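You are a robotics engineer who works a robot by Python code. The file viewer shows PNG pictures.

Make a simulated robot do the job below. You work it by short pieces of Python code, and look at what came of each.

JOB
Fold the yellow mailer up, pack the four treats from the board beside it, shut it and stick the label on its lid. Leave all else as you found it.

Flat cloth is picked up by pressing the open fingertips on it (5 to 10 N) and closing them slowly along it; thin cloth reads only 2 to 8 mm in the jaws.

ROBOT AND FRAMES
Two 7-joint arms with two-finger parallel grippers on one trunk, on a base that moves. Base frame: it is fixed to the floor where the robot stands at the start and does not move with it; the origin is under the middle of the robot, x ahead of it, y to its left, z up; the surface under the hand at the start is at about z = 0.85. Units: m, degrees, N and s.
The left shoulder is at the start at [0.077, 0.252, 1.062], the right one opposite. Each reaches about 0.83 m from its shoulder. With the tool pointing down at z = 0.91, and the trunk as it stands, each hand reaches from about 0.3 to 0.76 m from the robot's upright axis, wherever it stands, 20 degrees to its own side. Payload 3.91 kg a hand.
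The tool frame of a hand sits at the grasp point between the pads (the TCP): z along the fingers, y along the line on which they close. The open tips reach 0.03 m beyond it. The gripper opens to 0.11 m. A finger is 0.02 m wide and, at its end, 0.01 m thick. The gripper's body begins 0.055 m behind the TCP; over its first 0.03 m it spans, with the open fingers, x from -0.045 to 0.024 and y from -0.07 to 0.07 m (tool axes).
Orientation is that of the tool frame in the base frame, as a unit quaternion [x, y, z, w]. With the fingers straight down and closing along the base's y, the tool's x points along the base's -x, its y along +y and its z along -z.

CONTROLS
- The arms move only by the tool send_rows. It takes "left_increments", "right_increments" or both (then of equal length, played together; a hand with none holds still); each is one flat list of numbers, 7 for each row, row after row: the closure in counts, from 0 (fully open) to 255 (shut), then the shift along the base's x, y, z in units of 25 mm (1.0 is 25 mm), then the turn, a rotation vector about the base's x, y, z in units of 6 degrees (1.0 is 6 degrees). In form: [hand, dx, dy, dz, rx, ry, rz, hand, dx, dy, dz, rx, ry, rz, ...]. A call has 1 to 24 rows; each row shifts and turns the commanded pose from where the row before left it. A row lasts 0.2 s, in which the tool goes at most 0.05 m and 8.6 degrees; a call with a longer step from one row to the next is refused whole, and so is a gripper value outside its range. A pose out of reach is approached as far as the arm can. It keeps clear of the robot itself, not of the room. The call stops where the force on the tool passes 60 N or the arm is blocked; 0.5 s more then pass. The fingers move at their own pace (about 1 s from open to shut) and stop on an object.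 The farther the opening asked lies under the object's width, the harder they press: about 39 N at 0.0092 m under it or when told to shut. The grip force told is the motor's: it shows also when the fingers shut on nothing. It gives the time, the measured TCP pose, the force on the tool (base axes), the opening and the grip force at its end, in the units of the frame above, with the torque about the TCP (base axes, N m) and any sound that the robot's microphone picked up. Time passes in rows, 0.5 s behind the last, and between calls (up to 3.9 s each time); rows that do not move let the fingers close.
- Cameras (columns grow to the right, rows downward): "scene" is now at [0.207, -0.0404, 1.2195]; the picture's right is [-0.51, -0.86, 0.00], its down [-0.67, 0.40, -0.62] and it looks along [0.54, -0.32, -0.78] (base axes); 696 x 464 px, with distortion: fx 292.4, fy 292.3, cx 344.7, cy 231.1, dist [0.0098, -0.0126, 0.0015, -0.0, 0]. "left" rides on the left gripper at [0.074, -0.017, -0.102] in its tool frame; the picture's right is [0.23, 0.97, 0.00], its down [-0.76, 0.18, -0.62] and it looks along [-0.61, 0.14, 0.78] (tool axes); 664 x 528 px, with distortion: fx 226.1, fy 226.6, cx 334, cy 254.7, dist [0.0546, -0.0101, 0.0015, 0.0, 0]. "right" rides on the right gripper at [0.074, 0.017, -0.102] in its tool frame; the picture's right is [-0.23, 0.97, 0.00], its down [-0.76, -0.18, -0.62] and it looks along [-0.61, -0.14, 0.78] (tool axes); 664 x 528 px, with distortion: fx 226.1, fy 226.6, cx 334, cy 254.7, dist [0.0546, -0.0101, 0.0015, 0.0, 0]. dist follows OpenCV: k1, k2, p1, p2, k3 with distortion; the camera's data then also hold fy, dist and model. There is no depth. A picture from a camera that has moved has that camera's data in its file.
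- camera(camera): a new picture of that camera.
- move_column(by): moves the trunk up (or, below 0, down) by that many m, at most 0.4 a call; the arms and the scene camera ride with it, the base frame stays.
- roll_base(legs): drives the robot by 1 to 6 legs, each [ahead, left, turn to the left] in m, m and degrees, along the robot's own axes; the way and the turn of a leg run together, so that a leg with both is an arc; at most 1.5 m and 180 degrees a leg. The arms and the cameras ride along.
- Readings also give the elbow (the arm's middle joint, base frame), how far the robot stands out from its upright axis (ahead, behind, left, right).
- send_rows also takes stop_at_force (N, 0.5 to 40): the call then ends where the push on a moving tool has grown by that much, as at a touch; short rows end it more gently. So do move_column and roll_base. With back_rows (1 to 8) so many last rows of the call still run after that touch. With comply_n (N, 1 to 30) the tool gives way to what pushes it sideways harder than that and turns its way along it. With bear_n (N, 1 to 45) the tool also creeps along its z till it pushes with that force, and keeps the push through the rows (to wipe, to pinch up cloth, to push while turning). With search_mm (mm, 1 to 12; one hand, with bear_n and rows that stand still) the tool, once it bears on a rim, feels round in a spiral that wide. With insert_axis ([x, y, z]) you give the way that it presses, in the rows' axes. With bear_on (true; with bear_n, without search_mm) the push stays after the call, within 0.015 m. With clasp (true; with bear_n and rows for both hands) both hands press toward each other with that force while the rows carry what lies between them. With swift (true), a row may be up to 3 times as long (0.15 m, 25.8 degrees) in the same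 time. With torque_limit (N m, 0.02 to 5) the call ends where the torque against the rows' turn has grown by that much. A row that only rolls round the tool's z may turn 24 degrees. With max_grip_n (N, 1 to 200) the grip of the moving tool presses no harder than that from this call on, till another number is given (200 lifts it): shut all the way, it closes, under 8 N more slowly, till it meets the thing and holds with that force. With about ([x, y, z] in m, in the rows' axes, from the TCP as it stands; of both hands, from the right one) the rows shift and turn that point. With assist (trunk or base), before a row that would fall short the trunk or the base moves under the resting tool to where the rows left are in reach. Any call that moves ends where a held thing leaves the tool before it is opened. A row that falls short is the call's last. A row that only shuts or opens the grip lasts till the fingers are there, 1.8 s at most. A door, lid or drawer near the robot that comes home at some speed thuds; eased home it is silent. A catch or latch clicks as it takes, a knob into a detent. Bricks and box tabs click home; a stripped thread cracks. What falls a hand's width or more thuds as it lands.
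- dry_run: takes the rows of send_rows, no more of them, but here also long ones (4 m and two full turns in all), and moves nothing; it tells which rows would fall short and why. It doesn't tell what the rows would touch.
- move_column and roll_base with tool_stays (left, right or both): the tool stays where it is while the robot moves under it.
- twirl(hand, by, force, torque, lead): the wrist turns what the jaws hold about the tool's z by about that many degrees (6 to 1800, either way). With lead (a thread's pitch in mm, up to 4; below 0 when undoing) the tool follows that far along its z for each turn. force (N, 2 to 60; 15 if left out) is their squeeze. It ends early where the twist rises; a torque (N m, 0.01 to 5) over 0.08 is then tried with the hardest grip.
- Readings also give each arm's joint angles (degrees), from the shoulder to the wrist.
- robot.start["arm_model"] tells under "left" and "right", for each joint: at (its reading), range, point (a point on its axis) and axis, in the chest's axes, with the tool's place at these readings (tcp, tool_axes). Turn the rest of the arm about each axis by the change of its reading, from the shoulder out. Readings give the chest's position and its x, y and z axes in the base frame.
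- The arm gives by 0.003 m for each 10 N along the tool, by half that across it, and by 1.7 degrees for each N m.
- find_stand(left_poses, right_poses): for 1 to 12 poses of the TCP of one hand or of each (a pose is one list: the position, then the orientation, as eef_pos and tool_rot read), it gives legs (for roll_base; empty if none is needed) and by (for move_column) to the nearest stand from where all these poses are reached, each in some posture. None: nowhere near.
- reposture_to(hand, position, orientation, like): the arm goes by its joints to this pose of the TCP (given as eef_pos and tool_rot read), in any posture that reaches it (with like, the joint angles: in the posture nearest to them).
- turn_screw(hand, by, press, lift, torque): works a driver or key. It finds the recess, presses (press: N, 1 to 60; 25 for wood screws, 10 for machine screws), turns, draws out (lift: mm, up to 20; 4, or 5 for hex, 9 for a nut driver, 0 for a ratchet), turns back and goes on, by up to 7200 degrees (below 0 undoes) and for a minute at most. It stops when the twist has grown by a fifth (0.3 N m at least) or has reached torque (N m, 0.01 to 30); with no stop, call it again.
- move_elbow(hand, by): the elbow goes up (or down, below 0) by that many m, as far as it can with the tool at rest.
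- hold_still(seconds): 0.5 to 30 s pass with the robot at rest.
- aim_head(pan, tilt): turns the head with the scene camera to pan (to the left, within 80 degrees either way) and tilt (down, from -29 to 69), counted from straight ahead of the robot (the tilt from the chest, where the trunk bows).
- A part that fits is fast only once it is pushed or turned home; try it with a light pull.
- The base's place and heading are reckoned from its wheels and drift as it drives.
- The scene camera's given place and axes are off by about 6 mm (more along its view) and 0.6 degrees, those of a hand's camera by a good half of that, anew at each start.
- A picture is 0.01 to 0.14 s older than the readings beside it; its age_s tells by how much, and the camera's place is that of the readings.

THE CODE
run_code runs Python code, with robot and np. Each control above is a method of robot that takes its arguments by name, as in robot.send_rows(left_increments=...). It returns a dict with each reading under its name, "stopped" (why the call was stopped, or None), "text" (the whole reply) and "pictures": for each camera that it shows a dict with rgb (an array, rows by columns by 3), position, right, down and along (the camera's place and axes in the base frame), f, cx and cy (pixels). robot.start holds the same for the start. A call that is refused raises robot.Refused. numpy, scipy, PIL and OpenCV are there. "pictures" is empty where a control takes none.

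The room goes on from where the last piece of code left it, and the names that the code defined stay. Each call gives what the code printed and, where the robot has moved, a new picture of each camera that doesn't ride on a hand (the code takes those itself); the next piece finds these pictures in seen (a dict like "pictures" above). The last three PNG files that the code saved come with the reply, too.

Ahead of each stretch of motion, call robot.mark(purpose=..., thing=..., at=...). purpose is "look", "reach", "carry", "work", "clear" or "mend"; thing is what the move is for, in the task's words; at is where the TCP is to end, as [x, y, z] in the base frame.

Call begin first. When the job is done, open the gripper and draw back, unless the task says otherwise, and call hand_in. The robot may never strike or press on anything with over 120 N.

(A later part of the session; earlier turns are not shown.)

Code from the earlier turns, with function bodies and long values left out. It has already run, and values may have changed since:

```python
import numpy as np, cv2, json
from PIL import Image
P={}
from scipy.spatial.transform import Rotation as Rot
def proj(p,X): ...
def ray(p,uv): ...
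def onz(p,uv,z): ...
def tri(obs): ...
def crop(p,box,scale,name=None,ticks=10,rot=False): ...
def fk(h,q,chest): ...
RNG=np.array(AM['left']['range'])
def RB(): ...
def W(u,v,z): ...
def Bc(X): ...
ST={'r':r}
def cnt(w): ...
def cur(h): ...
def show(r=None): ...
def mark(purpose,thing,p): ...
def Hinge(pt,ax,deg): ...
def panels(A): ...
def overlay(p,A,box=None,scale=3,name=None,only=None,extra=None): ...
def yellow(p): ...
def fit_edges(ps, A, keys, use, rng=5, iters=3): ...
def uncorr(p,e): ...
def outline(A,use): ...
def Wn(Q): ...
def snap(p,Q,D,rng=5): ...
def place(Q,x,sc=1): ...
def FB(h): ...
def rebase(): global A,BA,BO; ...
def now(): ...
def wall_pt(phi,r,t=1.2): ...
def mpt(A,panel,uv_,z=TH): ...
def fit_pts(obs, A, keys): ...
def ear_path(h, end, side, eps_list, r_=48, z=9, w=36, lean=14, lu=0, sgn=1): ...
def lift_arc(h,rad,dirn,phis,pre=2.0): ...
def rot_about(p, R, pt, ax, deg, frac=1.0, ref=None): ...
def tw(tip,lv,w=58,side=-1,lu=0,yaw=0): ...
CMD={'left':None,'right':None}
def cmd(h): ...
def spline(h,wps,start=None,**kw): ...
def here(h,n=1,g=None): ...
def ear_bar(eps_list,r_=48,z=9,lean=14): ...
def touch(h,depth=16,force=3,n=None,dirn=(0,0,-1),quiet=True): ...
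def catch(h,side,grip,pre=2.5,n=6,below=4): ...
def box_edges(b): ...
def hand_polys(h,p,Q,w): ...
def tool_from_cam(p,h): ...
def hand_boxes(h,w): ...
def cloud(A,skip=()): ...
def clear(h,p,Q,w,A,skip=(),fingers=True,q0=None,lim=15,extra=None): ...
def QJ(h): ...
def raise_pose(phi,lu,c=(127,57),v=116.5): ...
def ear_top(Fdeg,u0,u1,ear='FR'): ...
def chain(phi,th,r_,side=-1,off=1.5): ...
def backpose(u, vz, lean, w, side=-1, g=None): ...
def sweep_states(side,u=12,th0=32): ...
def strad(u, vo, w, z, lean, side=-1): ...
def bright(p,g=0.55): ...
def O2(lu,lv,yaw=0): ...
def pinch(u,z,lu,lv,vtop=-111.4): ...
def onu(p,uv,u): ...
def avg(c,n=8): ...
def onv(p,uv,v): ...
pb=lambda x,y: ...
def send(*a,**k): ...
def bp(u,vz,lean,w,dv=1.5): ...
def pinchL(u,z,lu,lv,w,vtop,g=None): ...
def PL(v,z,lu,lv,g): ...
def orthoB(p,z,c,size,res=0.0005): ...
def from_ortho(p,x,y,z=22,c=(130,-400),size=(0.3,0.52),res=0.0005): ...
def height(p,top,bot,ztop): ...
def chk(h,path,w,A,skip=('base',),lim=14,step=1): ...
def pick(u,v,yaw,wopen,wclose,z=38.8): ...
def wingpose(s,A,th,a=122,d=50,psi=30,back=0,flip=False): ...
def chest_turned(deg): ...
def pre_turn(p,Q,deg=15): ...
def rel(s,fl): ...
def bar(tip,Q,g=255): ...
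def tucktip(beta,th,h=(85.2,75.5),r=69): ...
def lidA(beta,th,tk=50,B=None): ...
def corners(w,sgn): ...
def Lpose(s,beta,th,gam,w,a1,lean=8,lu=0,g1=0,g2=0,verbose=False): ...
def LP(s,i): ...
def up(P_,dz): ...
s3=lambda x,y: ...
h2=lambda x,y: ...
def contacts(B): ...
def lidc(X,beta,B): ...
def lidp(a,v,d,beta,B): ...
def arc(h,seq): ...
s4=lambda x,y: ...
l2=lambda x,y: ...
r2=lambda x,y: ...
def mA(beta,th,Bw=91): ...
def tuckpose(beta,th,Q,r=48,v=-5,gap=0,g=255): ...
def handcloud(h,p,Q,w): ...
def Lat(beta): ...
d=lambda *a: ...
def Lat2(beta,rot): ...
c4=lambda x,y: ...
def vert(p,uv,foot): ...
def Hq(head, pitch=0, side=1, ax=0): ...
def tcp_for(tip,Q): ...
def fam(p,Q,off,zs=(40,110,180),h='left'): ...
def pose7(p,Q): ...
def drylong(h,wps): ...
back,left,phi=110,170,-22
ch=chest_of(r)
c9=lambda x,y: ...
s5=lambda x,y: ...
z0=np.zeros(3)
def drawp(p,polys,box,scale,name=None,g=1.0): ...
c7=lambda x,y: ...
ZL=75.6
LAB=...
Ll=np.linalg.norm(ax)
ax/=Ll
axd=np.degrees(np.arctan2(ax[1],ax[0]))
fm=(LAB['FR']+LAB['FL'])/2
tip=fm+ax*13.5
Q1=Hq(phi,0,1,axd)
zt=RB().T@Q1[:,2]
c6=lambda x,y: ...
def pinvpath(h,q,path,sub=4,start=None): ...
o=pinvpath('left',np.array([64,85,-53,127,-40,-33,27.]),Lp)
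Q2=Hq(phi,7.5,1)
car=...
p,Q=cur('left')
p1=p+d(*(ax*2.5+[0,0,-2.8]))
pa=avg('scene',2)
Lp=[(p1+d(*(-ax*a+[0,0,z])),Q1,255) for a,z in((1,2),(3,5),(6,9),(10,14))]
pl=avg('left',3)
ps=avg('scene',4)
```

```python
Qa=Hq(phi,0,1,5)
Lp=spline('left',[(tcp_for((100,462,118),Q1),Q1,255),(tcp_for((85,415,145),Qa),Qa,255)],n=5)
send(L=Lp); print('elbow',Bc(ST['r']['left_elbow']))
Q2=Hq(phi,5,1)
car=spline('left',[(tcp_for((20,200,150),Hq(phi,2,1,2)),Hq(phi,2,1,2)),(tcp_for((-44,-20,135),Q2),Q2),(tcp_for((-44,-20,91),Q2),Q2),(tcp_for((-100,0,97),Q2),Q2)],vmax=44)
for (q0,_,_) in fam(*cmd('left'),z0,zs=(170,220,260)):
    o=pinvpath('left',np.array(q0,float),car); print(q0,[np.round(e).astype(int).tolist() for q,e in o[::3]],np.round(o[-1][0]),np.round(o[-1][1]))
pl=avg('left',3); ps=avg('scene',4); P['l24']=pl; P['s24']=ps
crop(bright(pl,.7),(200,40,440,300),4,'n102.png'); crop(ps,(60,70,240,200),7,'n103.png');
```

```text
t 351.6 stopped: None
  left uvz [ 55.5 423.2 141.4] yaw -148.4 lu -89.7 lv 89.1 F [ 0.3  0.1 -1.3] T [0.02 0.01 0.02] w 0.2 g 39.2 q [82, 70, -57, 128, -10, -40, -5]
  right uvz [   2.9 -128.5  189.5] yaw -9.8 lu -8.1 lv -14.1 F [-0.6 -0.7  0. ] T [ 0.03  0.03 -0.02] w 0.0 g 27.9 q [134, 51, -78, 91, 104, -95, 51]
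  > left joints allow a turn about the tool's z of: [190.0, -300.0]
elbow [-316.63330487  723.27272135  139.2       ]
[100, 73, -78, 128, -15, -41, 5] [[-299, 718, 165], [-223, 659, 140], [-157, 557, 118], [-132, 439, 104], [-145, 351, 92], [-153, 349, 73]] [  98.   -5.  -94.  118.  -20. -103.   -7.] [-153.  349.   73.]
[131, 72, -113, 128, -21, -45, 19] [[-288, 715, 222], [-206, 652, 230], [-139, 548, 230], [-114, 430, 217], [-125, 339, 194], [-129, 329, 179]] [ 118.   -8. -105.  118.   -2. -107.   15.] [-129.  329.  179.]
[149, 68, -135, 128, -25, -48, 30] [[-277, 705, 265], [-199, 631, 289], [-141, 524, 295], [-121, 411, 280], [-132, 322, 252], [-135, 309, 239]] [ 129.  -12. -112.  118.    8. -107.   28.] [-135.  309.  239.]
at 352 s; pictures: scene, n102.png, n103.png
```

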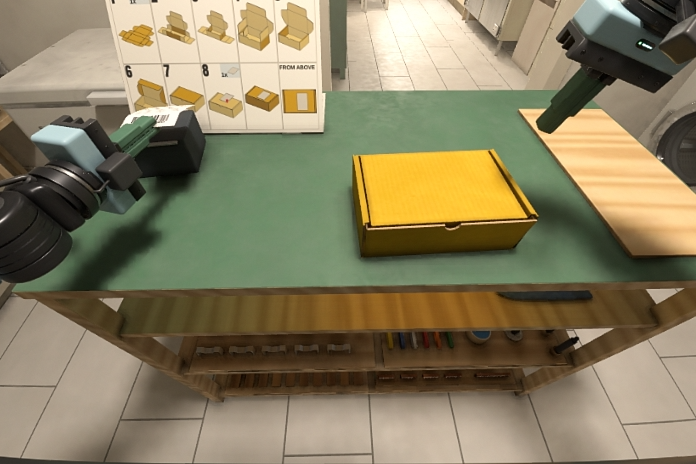

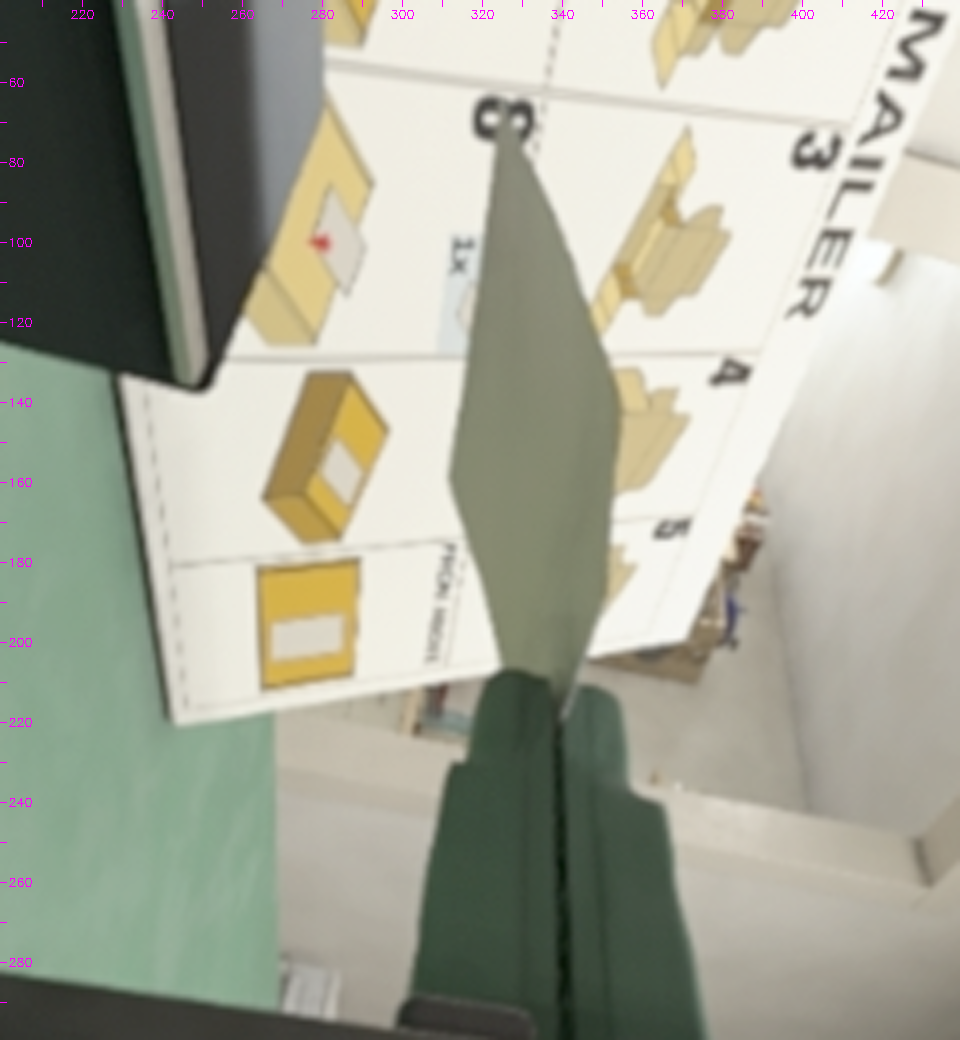

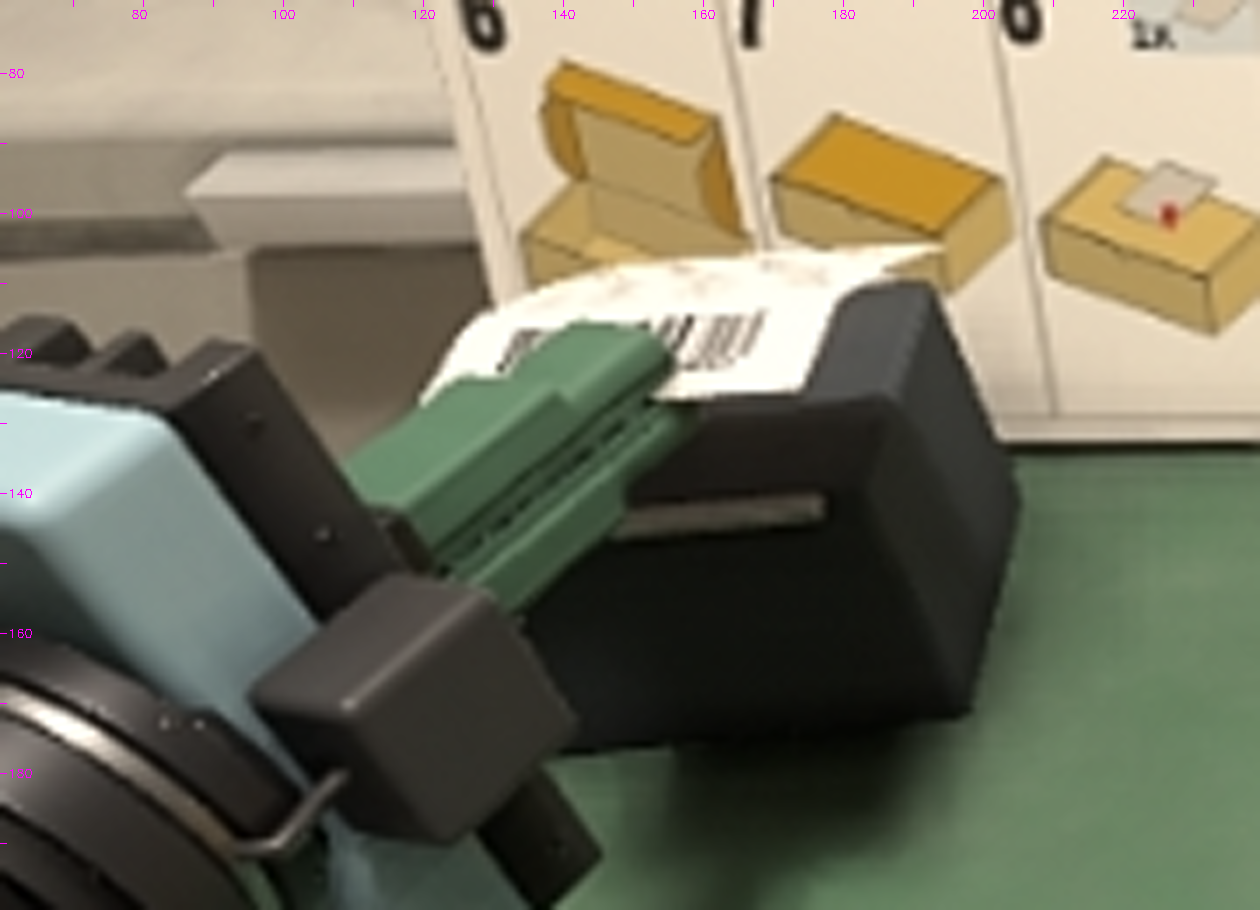

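```python
c4l=lambda x,y:(200+x/4-.5,40+y/4-.5); c7b=lambda x,y:(60+x/7-.5,70+y/7-.5)
p,Q=cur('left'); tipw=p+Q[:,2]*.03; Rl=Rot.from_euler('z',5,degrees=True).as_matrix()
X,res=tri([(pl,c4l(450,478)),(ps,c7b(942,247))]); print('BR',np.round(Rl.T@(Bc(X)-Bc(tipw)),1),np.round(res*1000,1))
zt=Bc(tipw)[2]; print('FR',np.round(Rl.T@(Bc(onz(ps,[c7b(803,393)],0.85+zt/1000)[0])-Bc(tipw)),1))
for n,px,vv in(('BL',c4l(502,105),38.5),('BR',c4l(450,478),-38.5),('FL',c4l(610,590),38.5),('midL',c4l(620,405),38.5)):
    o=Rl.T@(Bc(pl['position'])-Bc(tipw)); dd=Rl.T@(ray(pl,[px])[0]@RB()); print(n,np.round(o+dd*(vv-o[1])/dd[1],1))
mark('carry','label',tcp_for((-40,-22,90),Q2))
r=robot.move_elbow(hand='left',by=0.075); ST['r']=r; CMD['left']=None; show(); print(Bc(r['left_elbow']))
Qh=Hq(phi,1,1); Q2=Hq(phi,9,1)
car=spline('left',[(tcp_for((30,210,150),Hq(phi,0,1,2)),Hq(phi,0,1,2),255),(tcp_for((-25,30,135),Qh),Qh,255),(tcp_for((-35,-22,118),Qh),Qh,255)],vmax=42)
rest=spline('left',[(tcp_for((-40,-22,89),Q2),Q2),(tcp_for((-100,2,99),Q2),Q2)],start=car[-1][:2],n=6,smooth=False)
print(len(car)); send(L=car+rest,dry=True)
o=pinvpath('left',QJ('left'),car+rest); print([np.round(e).astype(int).tolist() for q,e in o[::3]],np.round(o[-1][0]),np.round(o[-1][1]))
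```

```text
BR [ 95.2 -34.6 -23.1] [0.5 0.5]
FR [-12.4 -34.4   0. ]
BL [ 98.8  38.5 -22.7]
BR [100.5 -38.5 -22.8]
FL [-8.7 38.5  2.8]
midL [26.9 38.5  2.2]
t 353.5 stopped: None
  left uvz [ 55.8 423.6 141. ] yaw -115.9 lu -89.7 lv 89.1 F [-1.   0.5  0.8] T [0.   0.   0.03] w 0.2 g 39.1 q [124, 72, -106, 128, -20, -44, 16]
  right uvz [   2.8 -128.3  189.3] yaw -9.9 lu -8.0 lv -14.1 F [0.3 0.4 0.5] T [ 0.02 -0.02  0.  ] w 0.0 g 27.9 q [133, 51, -78, 91, 104, -95, 51]
[-300.90809678  724.0262667   208.6       ]
14
dry 20 rows: every row is in reach
[[-290, 717, 207], [-213, 660, 207], [-147, 566, 201], [-117, 456, 186], [-123, 358, 168], [-129, 346, 150], [-130, 344, 148]] [ 112.   -6.  -99.  119.   -4. -106.    8.] [-131.  341.  147.]
at 353 s; pictures: scene
```

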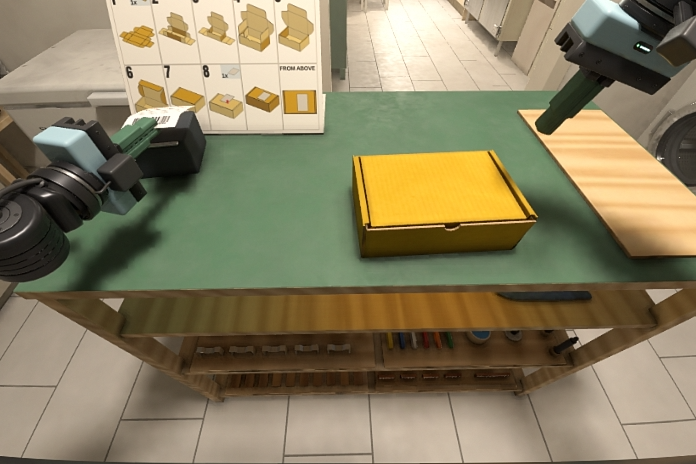

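```python
car=spline('left',[(tcp_for((30,210,148),Hq(phi,0,1,2)),Hq(phi,0,1,2),255),(tcp_for((-25,35,133),Qh),Qh,255),(tcp_for((-36,-22,117),Qh),Qh,255)],vmax=42)
send(L=car); tipL=lambda:Bc(cur('left')[0]+cur('left')[1][:,2]*.03); print('tip',tipL().round(1),'elbow',Bc(ST['r']['left_elbow']).round())
pl=avg('left',3); ps=avg('scene',4); pr=avg('right',3)
crop(bright(pl,.8),(180,20,460,300),3,'n104.png'); crop(ps,(320,100,580,280),5,'n105.png'); crop(pr,(150,0,664,330),2,'n106.png');
```

```text
t 356.7 stopped: None
  left uvz [-64.8  -9.7 120.9] yaw -94.9 lu -88.8 lv 86.9 F [-0.4 -0.4  0.8] T [-0.04  0.01  0.01] w 0.2 g 39.2 q [116, -5, -101, 108, -7, -95, 9]
  right uvz [   2.9 -128.4  189.4] yaw -10.0 lu -8.0 lv -14.1 F [0.7 0.2 0.2] T [ 0.02  0.01 -0.01] w 0.0 g 28.1 q [133, 51, -78, 91, 104, -95, 51]
  > left joints allow a turn about the tool's z of: [60.0, -190.0]
tip [-37.  -21.  120.3] elbow [-127.  343.  172.]
at 357 s; pictures: scene, n104.png, n105.png, n106.png
```

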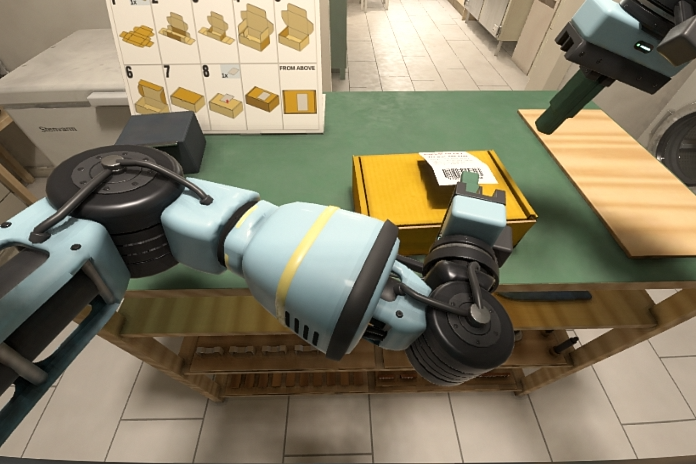

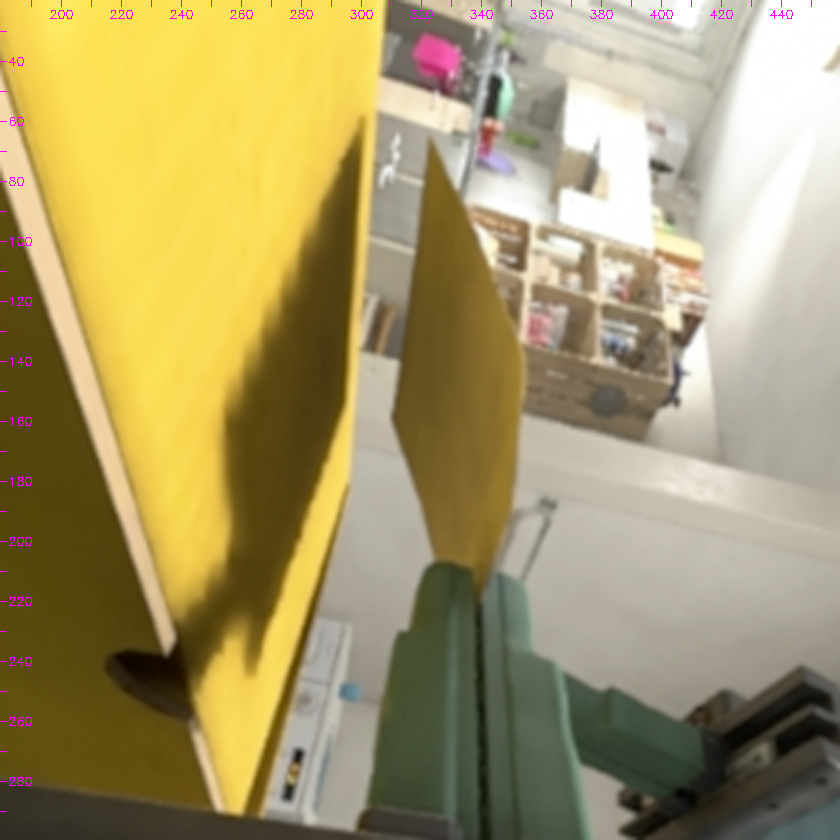

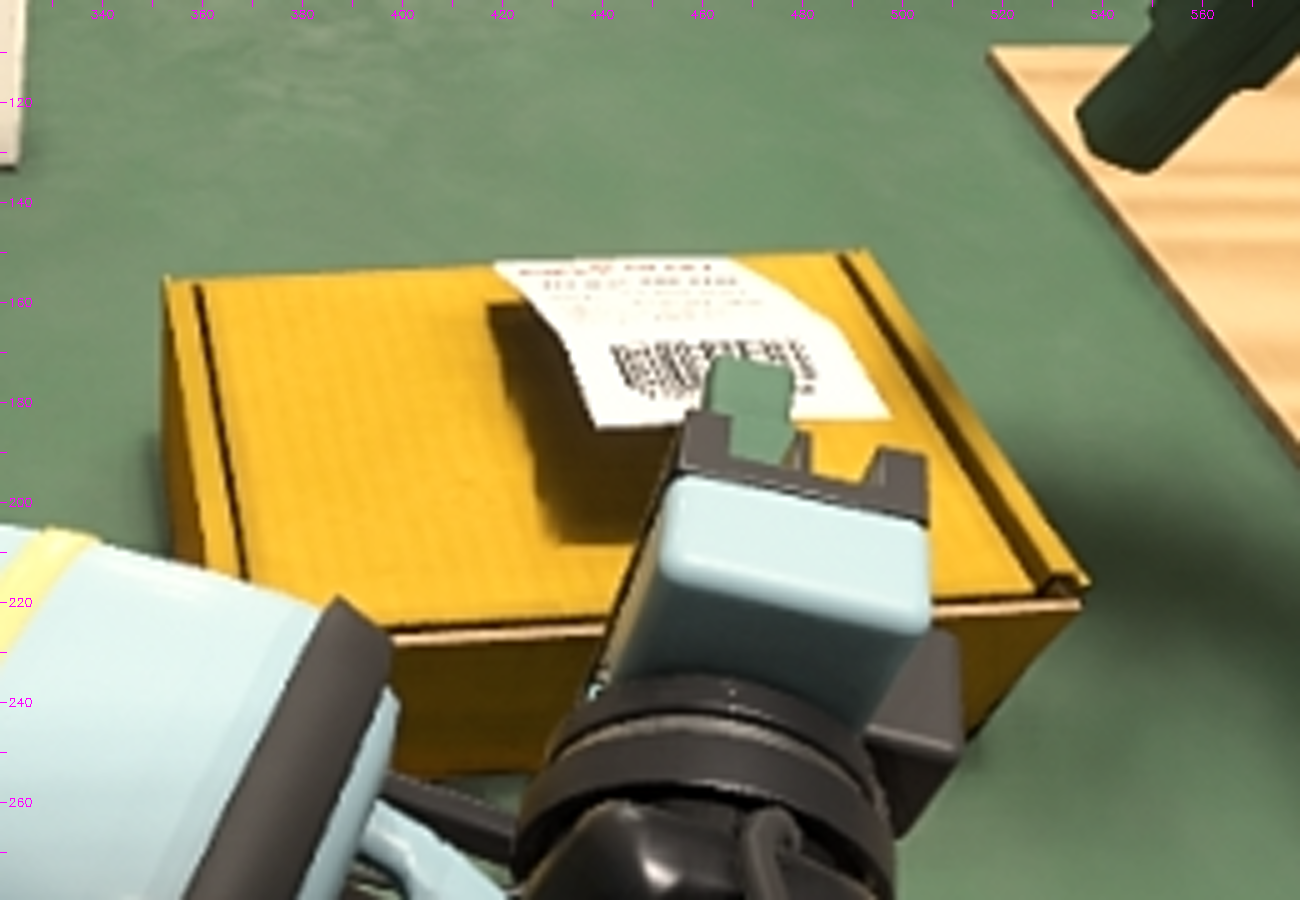

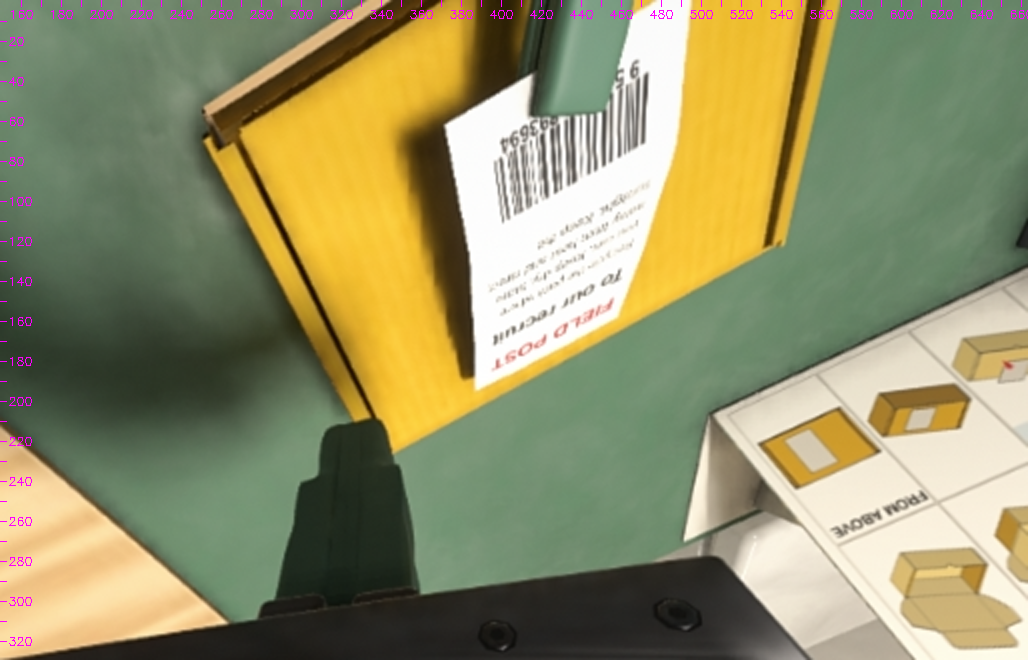

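```python
s5=lambda x,y:(320+x/5-.5,100+y/5-.5); r2=lambda x,y:(150+x/2-.5,y/2-.5); l3=lambda x,y:(180+x/3-.5,20+y/3-.5)
for n,o in dict(BR=[(ps,s5(728,258)),(pr,r2(476,390)),(pl,l3(393,415))],BL=[(ps,s5(493,263)),(pr,r2(618,317)),(pl,l3(430,137))],FR=[(ps,s5(891,417)),(pr,r2(445,127))],boxBL=[(ps,s5(165,276)),(pr,r2(783,245))],boxFR=[(ps,s5(1089,582)),(pr,r2(205,142))],lidFR=[(ps,s5(1035,591)),(pr,r2(240,131))]).items():
    X,res=tri(o); print(n,np.round(Bc(X),1),np.round(res*1000,1))
print('FL',Bc(onz(ps,[s5(597,428)],0.85+0.1205)[0]).round(1),'FR',Bc(onz(ps,[s5(891,417)],0.85+0.1205)[0]).round(1))
print([Bc(onz(ps,[s5(*px)],0.85+0.078)[0]).round(1) for px in((165,276),(864,248),(1089,582))])
```

```text
BR [ 58.6 -58.   92.2] [0.6 0.3 0.4]
BL [59.9 16.7 92.4] [0.4 0.9 1.2]
FR [-48.7 -56.6 120.3] [0.8 0.8]
boxBL [ 82.3 119.6  75.8] [0.2 0.2]
boxFR [ -71.4 -120.4   77.5] [0.6 0.6]
lidFR [ -69.4 -108.3   72.7] [0.9 0.9]
FL [-49.6  20.1 120.5] FR [-49.9 -56.7 120.5]
[array([ 79.5, 120. ,  78. ]), array([  81.3, -117.7,   78. ]), array([ -72.3, -120.3,   78. ])]
at 357 s; pictures: none, as the robot has not moved
```

```python
CMD['left']=None; CMD['right']=None
HL=lambda u,z,pit:(tcp_for((u,-23,z),Hq(phi,pit,1,1.0)),Hq(phi,pit,1,1.0),255)
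Lp=[HL(-35.5,117,1),HL(-34.5,111,1),HL(-34.5,105,1.3),HL(-35.5,100,3.5),HL(-37,95.5,6),HL(-38.2,92,8),HL(-38.8,90,9),HL(-38.8,90,9)]
Qv=O2(0,-1,-10)
Rp=spline('right',[bar((35,-50,135),O2(-2,-5,-10)),bar((46,-22,108),Qv),bar((46,-22,90),Qv)],n=8)
send(L=Lp,R=Rp,dry=True)
mark('carry','label',Lp[-1][0]); send(L=Lp,R=Rp); print('tipL',tipL().round(1))
pl=avg('left',3); ps=avg('scene',3); pr=avg('right',3)
crop(bright(pl,.8),(220,20,440,300),3,'n107.png'); crop(ps,(360,120,560,240),6,'n108.png'); crop(pr,(150,0,564,300),3,'n109.png');
```

```text
dry 8 rows: every row is in reach
t 358.7 stopped: None
  left uvz [-65.1 -11.1  93.5] yaw -89.0 lu -81.2 lv 68.2 F [0.7 0.3 0.1] T [-0.03  0.03  0.03] w 0.2 g 38.9 q [114, -6, -99, 107, -2, -95, 10]
  right uvz [ 47.2 -21.1 121.4] yaw -9.8 lu -0.0 lv -1.0 F [-1.  -0.4 -0.3] T [-0.02 -0.03  0.03] w 0.0 g 28.3 q [132, 28, -88, 78, 97, -98, 57]
  > left joints allow a turn about the tool's z of: [60.0, -170.0]
  > right joints allow a turn about the tool's z of: [110.0, -230.0]
tipL [-37.4 -21.8  89.2]
at 359 s; pictures: scene, n107.png, n108.png, n109.png
```

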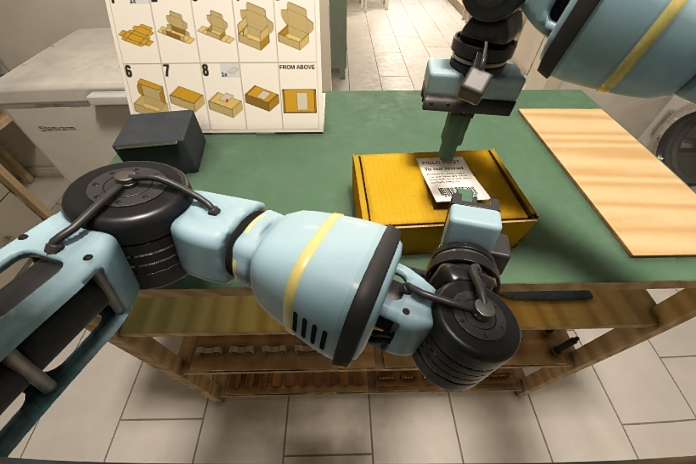

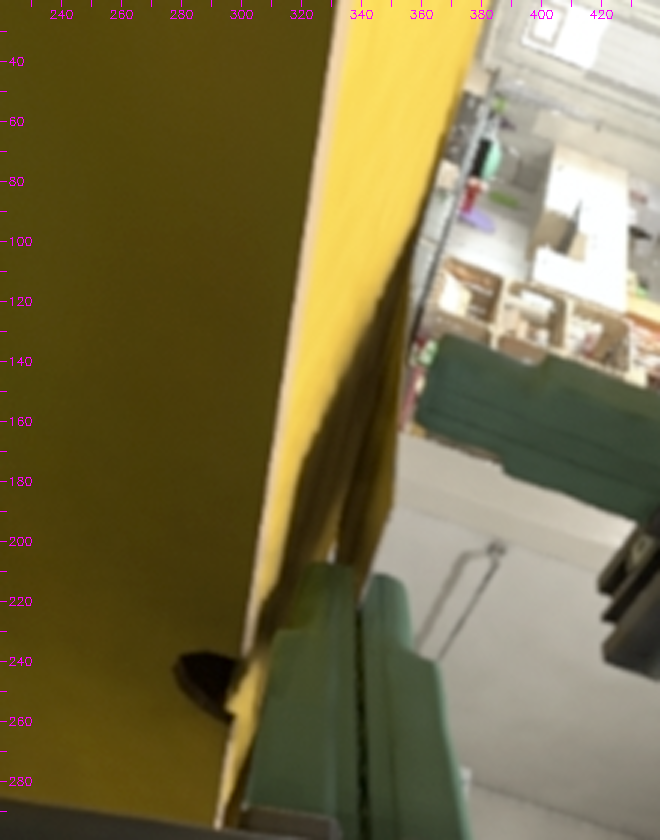

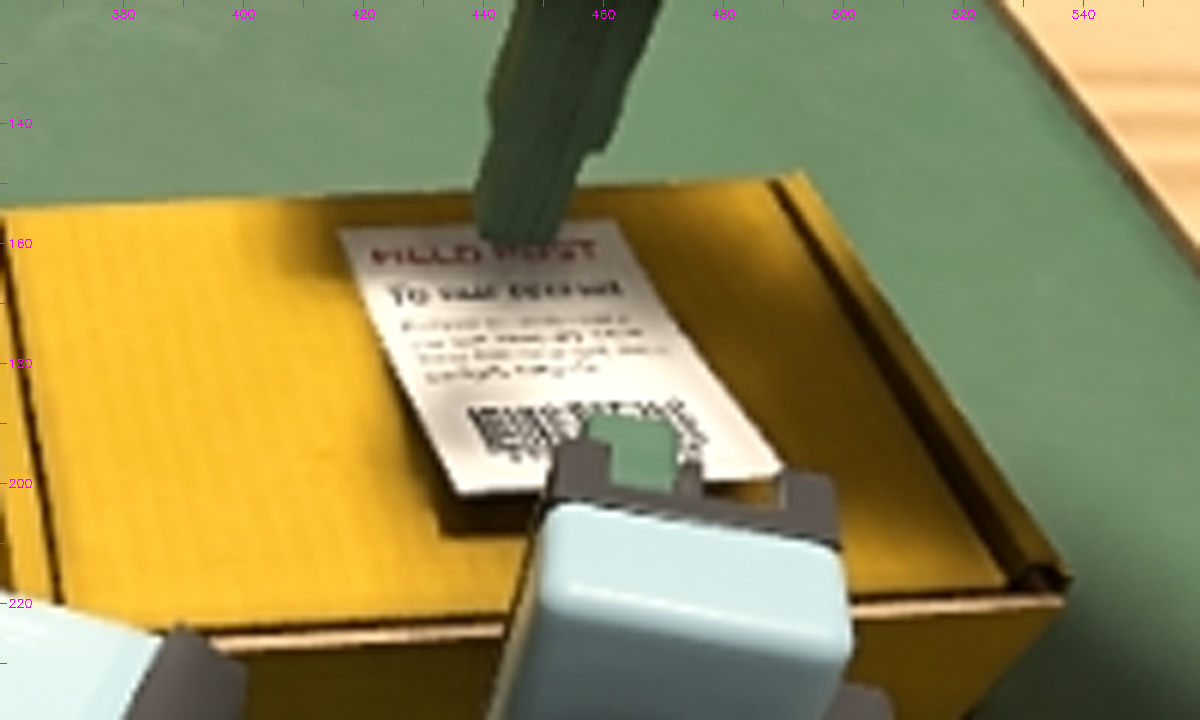

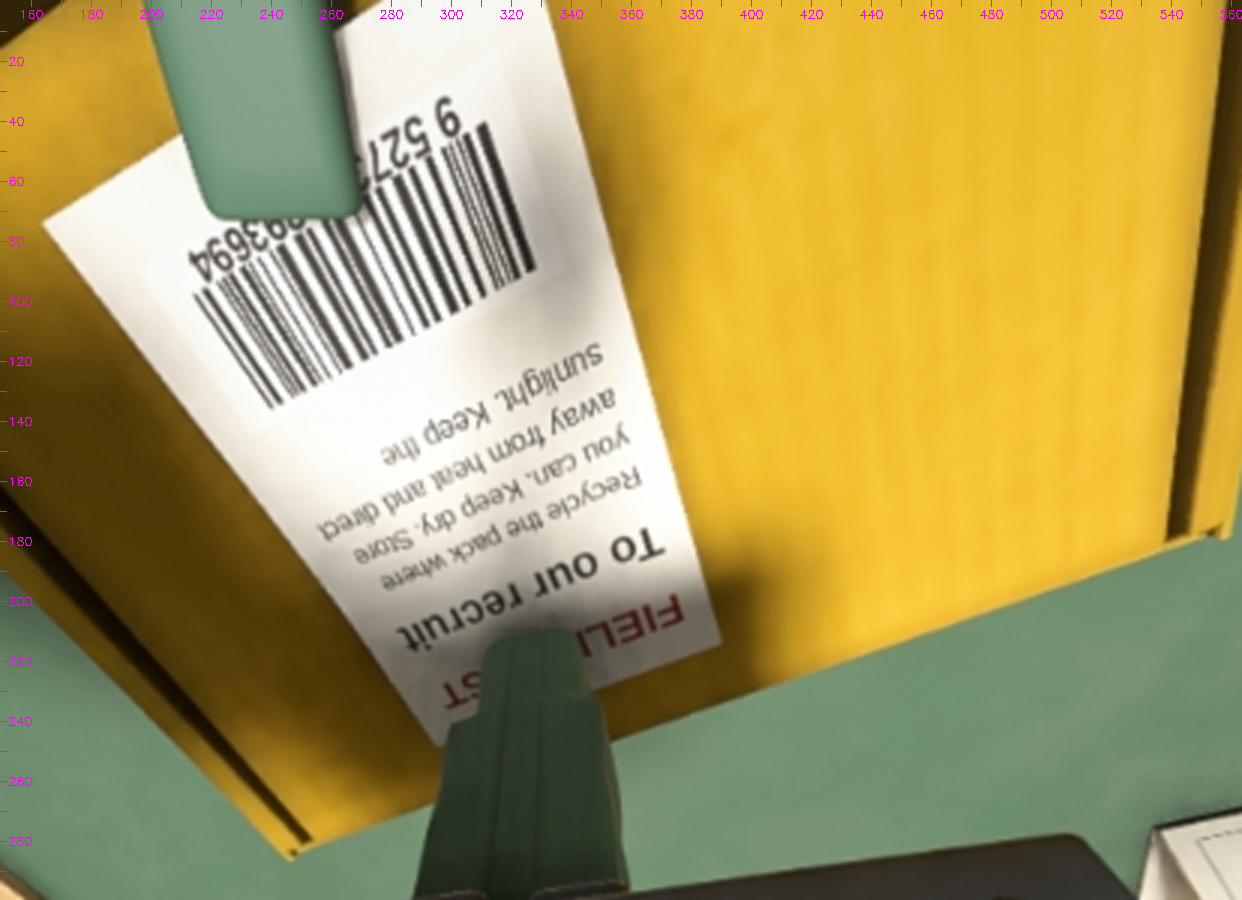

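```python
p,Q=cur('right'); CMD['right']=None
Rp=[(p+d(0,0,-z),Qv,255) for z in(7,13,16.5,18.5,18.5)]
mark('work','label: press it onto the lid',Rp[-1][0]); send(R=Rp,quiet=True); F=FB('right'); print('R tip',Bc(cur('right')[0]+cur('right')[1][:,2]*.03).round(1),F.round(1),'L',FB('left').round(1))
assert 3<F[2]<16
p,Q=cur('left'); CMD['left']=None; zt=RB().T@Q[:,2]; g=cnt(6)
Lp=[(p+d(0,0,1.5),Q,g),(p+d(0,0,2.5),Q,g),(p+d(0,0,2.5),Q,g),(p+d(*(-zt*8+[0,0,2])),Q,g),(p+d(*(-zt*20+[0,0,1.5])),Q,g),(p+d(*(-zt*40+[0,0,3])),Q,g),(p+d(*(-zt*55+[0,5,8])),Q,g)]
mark('clear','label',Lp[-1][0]); send(L=Lp); print('tipL',tipL().round(1))
pl=avg('left',3); ps=avg('scene',3); pr=avg('right',3)
crop(bright(pl,.8),(220,20,440,300),3,'n110.png'); crop(ps,(360,120,560,240),6,'n111.png'); crop(pr,(100,0,600,300),2,'n112.png');
```

```text
R tip [ 47.4 -21.3  78.6] [0.5 1.1 9.7] L [ 1.4 -0.8 -0.7]
t 362.4 stopped: None
  left uvz [-117.4   11.5  110.4] yaw -88.1 lu -81.2 lv 68.5 F [-0.6 -0.4 -0.1] T [ 0.01  0.03 -0.02] w 6.0 g 0.1 q [114, -6, -99, 118, -2, -105, 9]
  right uvz [ 47.1 -21.9 108.5] yaw -9.9 lu -0.5 lv -1.2 F [-0.1  1.   8.7] T [ 0.01 -0.1   0.02] w 0.0 g 28.3 q [130, 28, -88, 79, 96, -96, 58]
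  > left joints allow a turn about the tool's z of: [60.0, -180.0]
tipL [-89.8   0.6 106.1]
at 362 s; pictures: scene, n110.png, n111.png, n112.png
```

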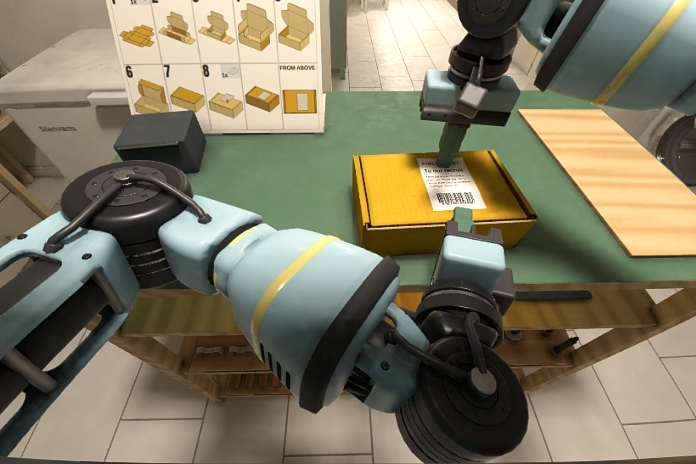

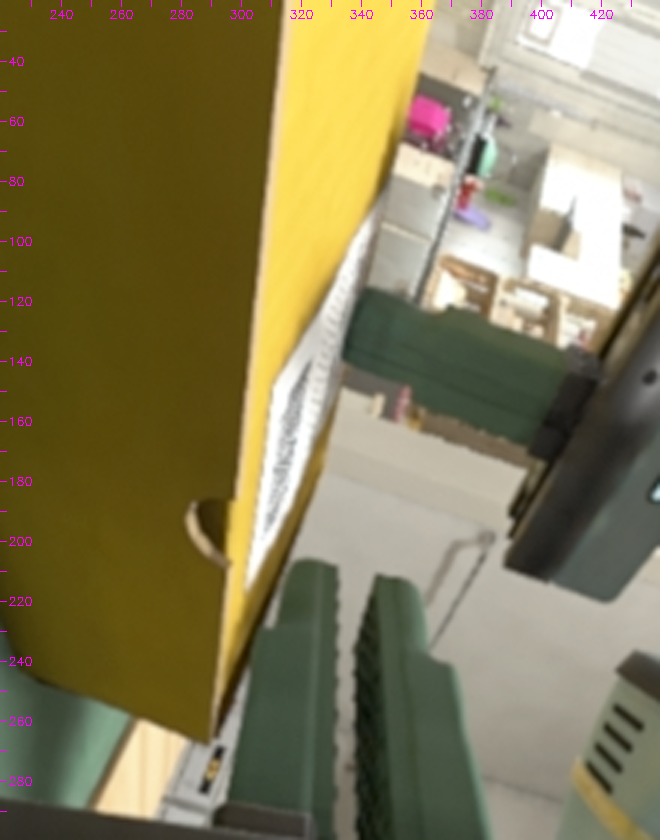

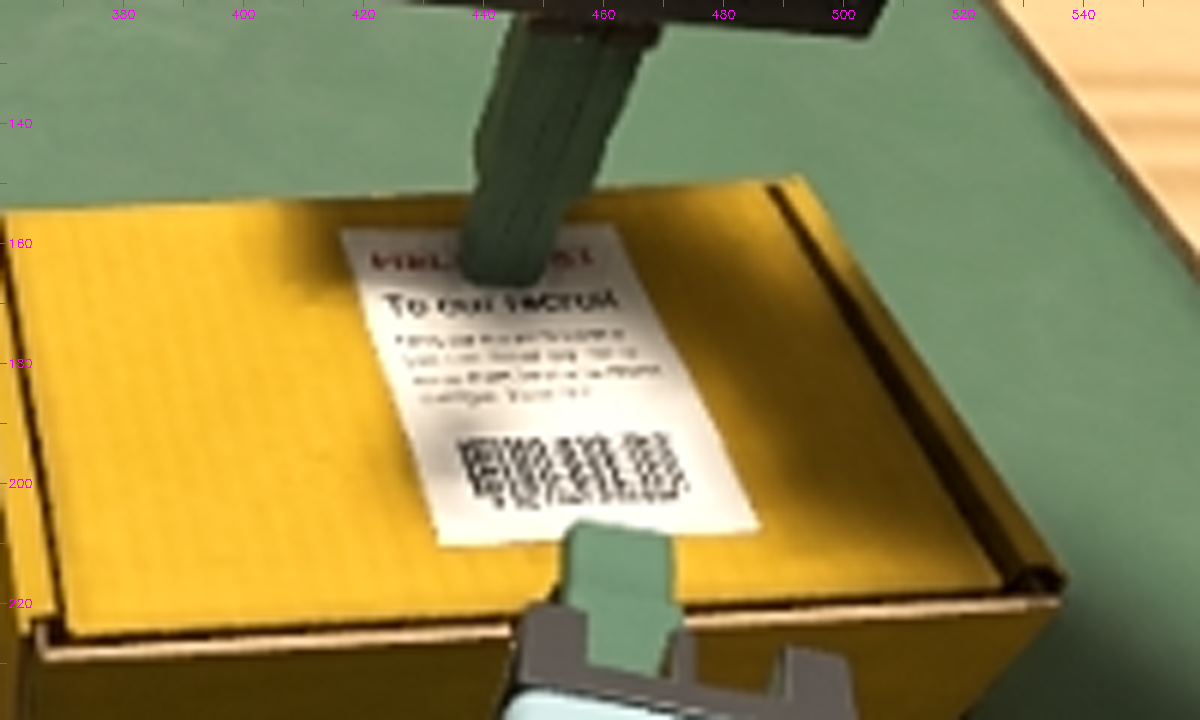

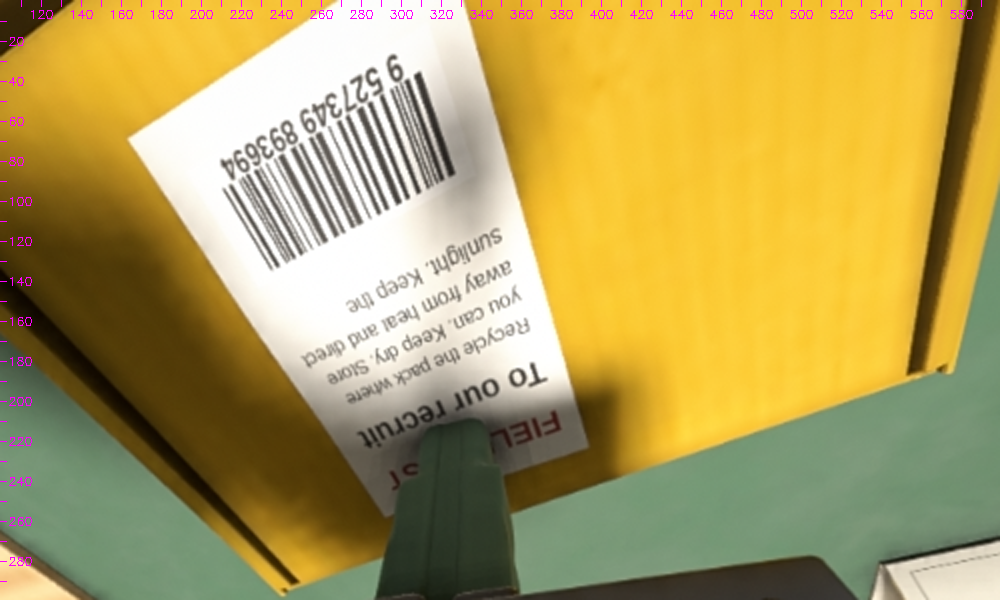

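```python
T_=lambda u,z:bar((u,-22,z),Qv)
R1=[T_(45,83),T_(28,90),T_(10,84),T_(7,75),T_(7,70.7),T_(7,70.7)]
R2=[T_(5,81),T_(-11,88),T_(-28,82),T_(-31,73),T_(-31,68.8),T_(-31,68.8)]
p,Q=cur('left'); CMD['left']=None; Qe=Hq(-28,14,1)
La=spline('left',[(tcp_for((-105,50,135),Hq(-24,11,1)),Hq(-24,11,1),cnt(6)),(tcp_for((-75,290,185),Qe),Qe,0)],n=12)
La=[(x[0],x[1],cnt(6) if i<4 else 0) for i,x in enumerate(La)]
send(L=La,R=R1+R2,dry=True)
o=pinvpath('left',QJ('left'),La); print([np.round(e).astype(int).tolist() for q,e in o[::3]],np.round(o[-1][0]))
print([round(clear('left',x[0],x[1],110 if i>=4 else 6,mA(0,90),lim=200)[0][0][0]) for i,x in enumerate(La)])
```

```text
dry 12 rows: left hand would fall short: row 6, 7, 8, 9, 10, 11, 12 (row 6: joint 4 at its end (1 is at the shoulder); short by 0.017 m and 0.0 degrees; the last pose is in reach with the trunk moved by 0.15 m; with assist the robot looks for a place from which the rows are in reach)
[[-125, 353, 162], [-116, 433, 179], [-137, 544, 193], [-227, 673, 208]] [122.  69. -83. 144.  21. -66.  -2.]
[25, 41, 51, 55, 27, 39, 58, 82, 109, 122, 127, 129]
at 362 s; pictures: scene
```

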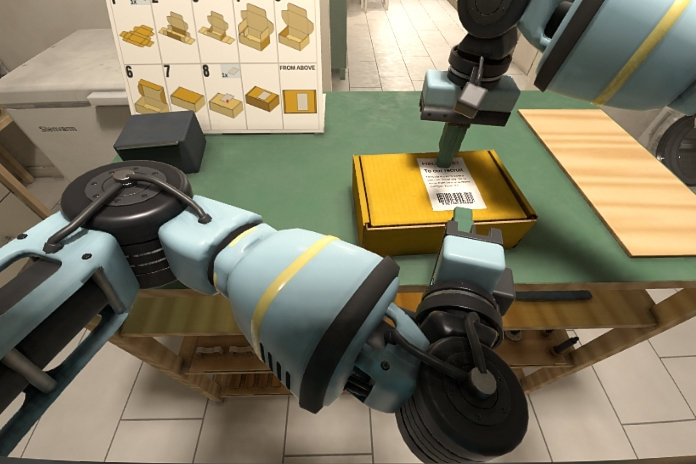

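```python
Qe=Hq(-30,18,1); Qm=Hq(-24,12,1)
La=spline('left',[(tcp_for((-80,60,140),Qm),Qm),(tcp_for((20,280,190),Qe),Qe)],n=12)
La=[(x[0],x[1],cnt(6) if i<5 else 0) for i,x in enumerate(La)]
dd=send(L=La,R=R1+R2,dry=True)
o=pinvpath('left',QJ('left'),La); print([np.round(e).astype(int).tolist() for q,e in o[::3]],np.round(o[-1][0]))
cl=[]
for i,(x,y) in enumerate(zip(La,R1+R2)):
    c=clear('left',x[0],x[1],110 if i>=5 else 6,mA(0,90),lim=200,extra={'RH':handcloud('right',y[0],y[1],0)})[0][0]; cl.append((round(c[0]),c[2]))
print(cl)
assert 'every row' in dd['text'] and min(c[0] for c in cl)>15
mark('work','label: press it onto the lid',R2[-1][0])
send(L=La,R=R1+R2); print('R tip',Bc(cur('right')[0]+cur('right')[1][:,2]*.03).round(1))
ps=avg('scene',3); pr=avg('right',3)
crop(ps,(340,120,560,270),6,'n113.png'); crop(pr,(100,0,600,330),2,'n114.png');
```

```text
dry 12 rows: every row is in reach
[[-124, 357, 163], [-117, 456, 184], [-148, 569, 199], [-214, 661, 213]] [123.  60. -83. 137.  30. -53. -10.]
[(24, 'F'), (38, 'F'), (50, 'lid'), (56, 'lid'), (62, 'oL'), (25, 'oL'), (49, 'oL'), (75, 'oL'), (102, 'oL'), (129, 'oL'), (136, 'table'), (139, 'table')]
t 365.1 stopped: None
  left uvz [ -4.1 294.6 197.9] yaw -89.6 lu -72.5 lv 62.3 F [-0.1 -0.3  0.7] T [ 0.02 -0.02  0.01] w 109.8 g 0.0 q [122, 60, -82, 137, 29, -53, -10]
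  right uvz [-30.1 -24.3 105.4] yaw -10.1 lu -1.1 lv -1.0 F [ 2.7 -0.9 15.6] T [-0.08 -0.21  0.  ] w 0.0 g 28.2 q [129, 38, -86, 100, 97, -96, 70]
  > left joints allow a turn about the tool's z of: [200.0, -270.0]
  > right joints allow a turn about the tool's z of: [100.0, -240.0]
R tip [-29.6 -23.8  75.4]
at 365 s; pictures: scene, n113.png, n114.png
```

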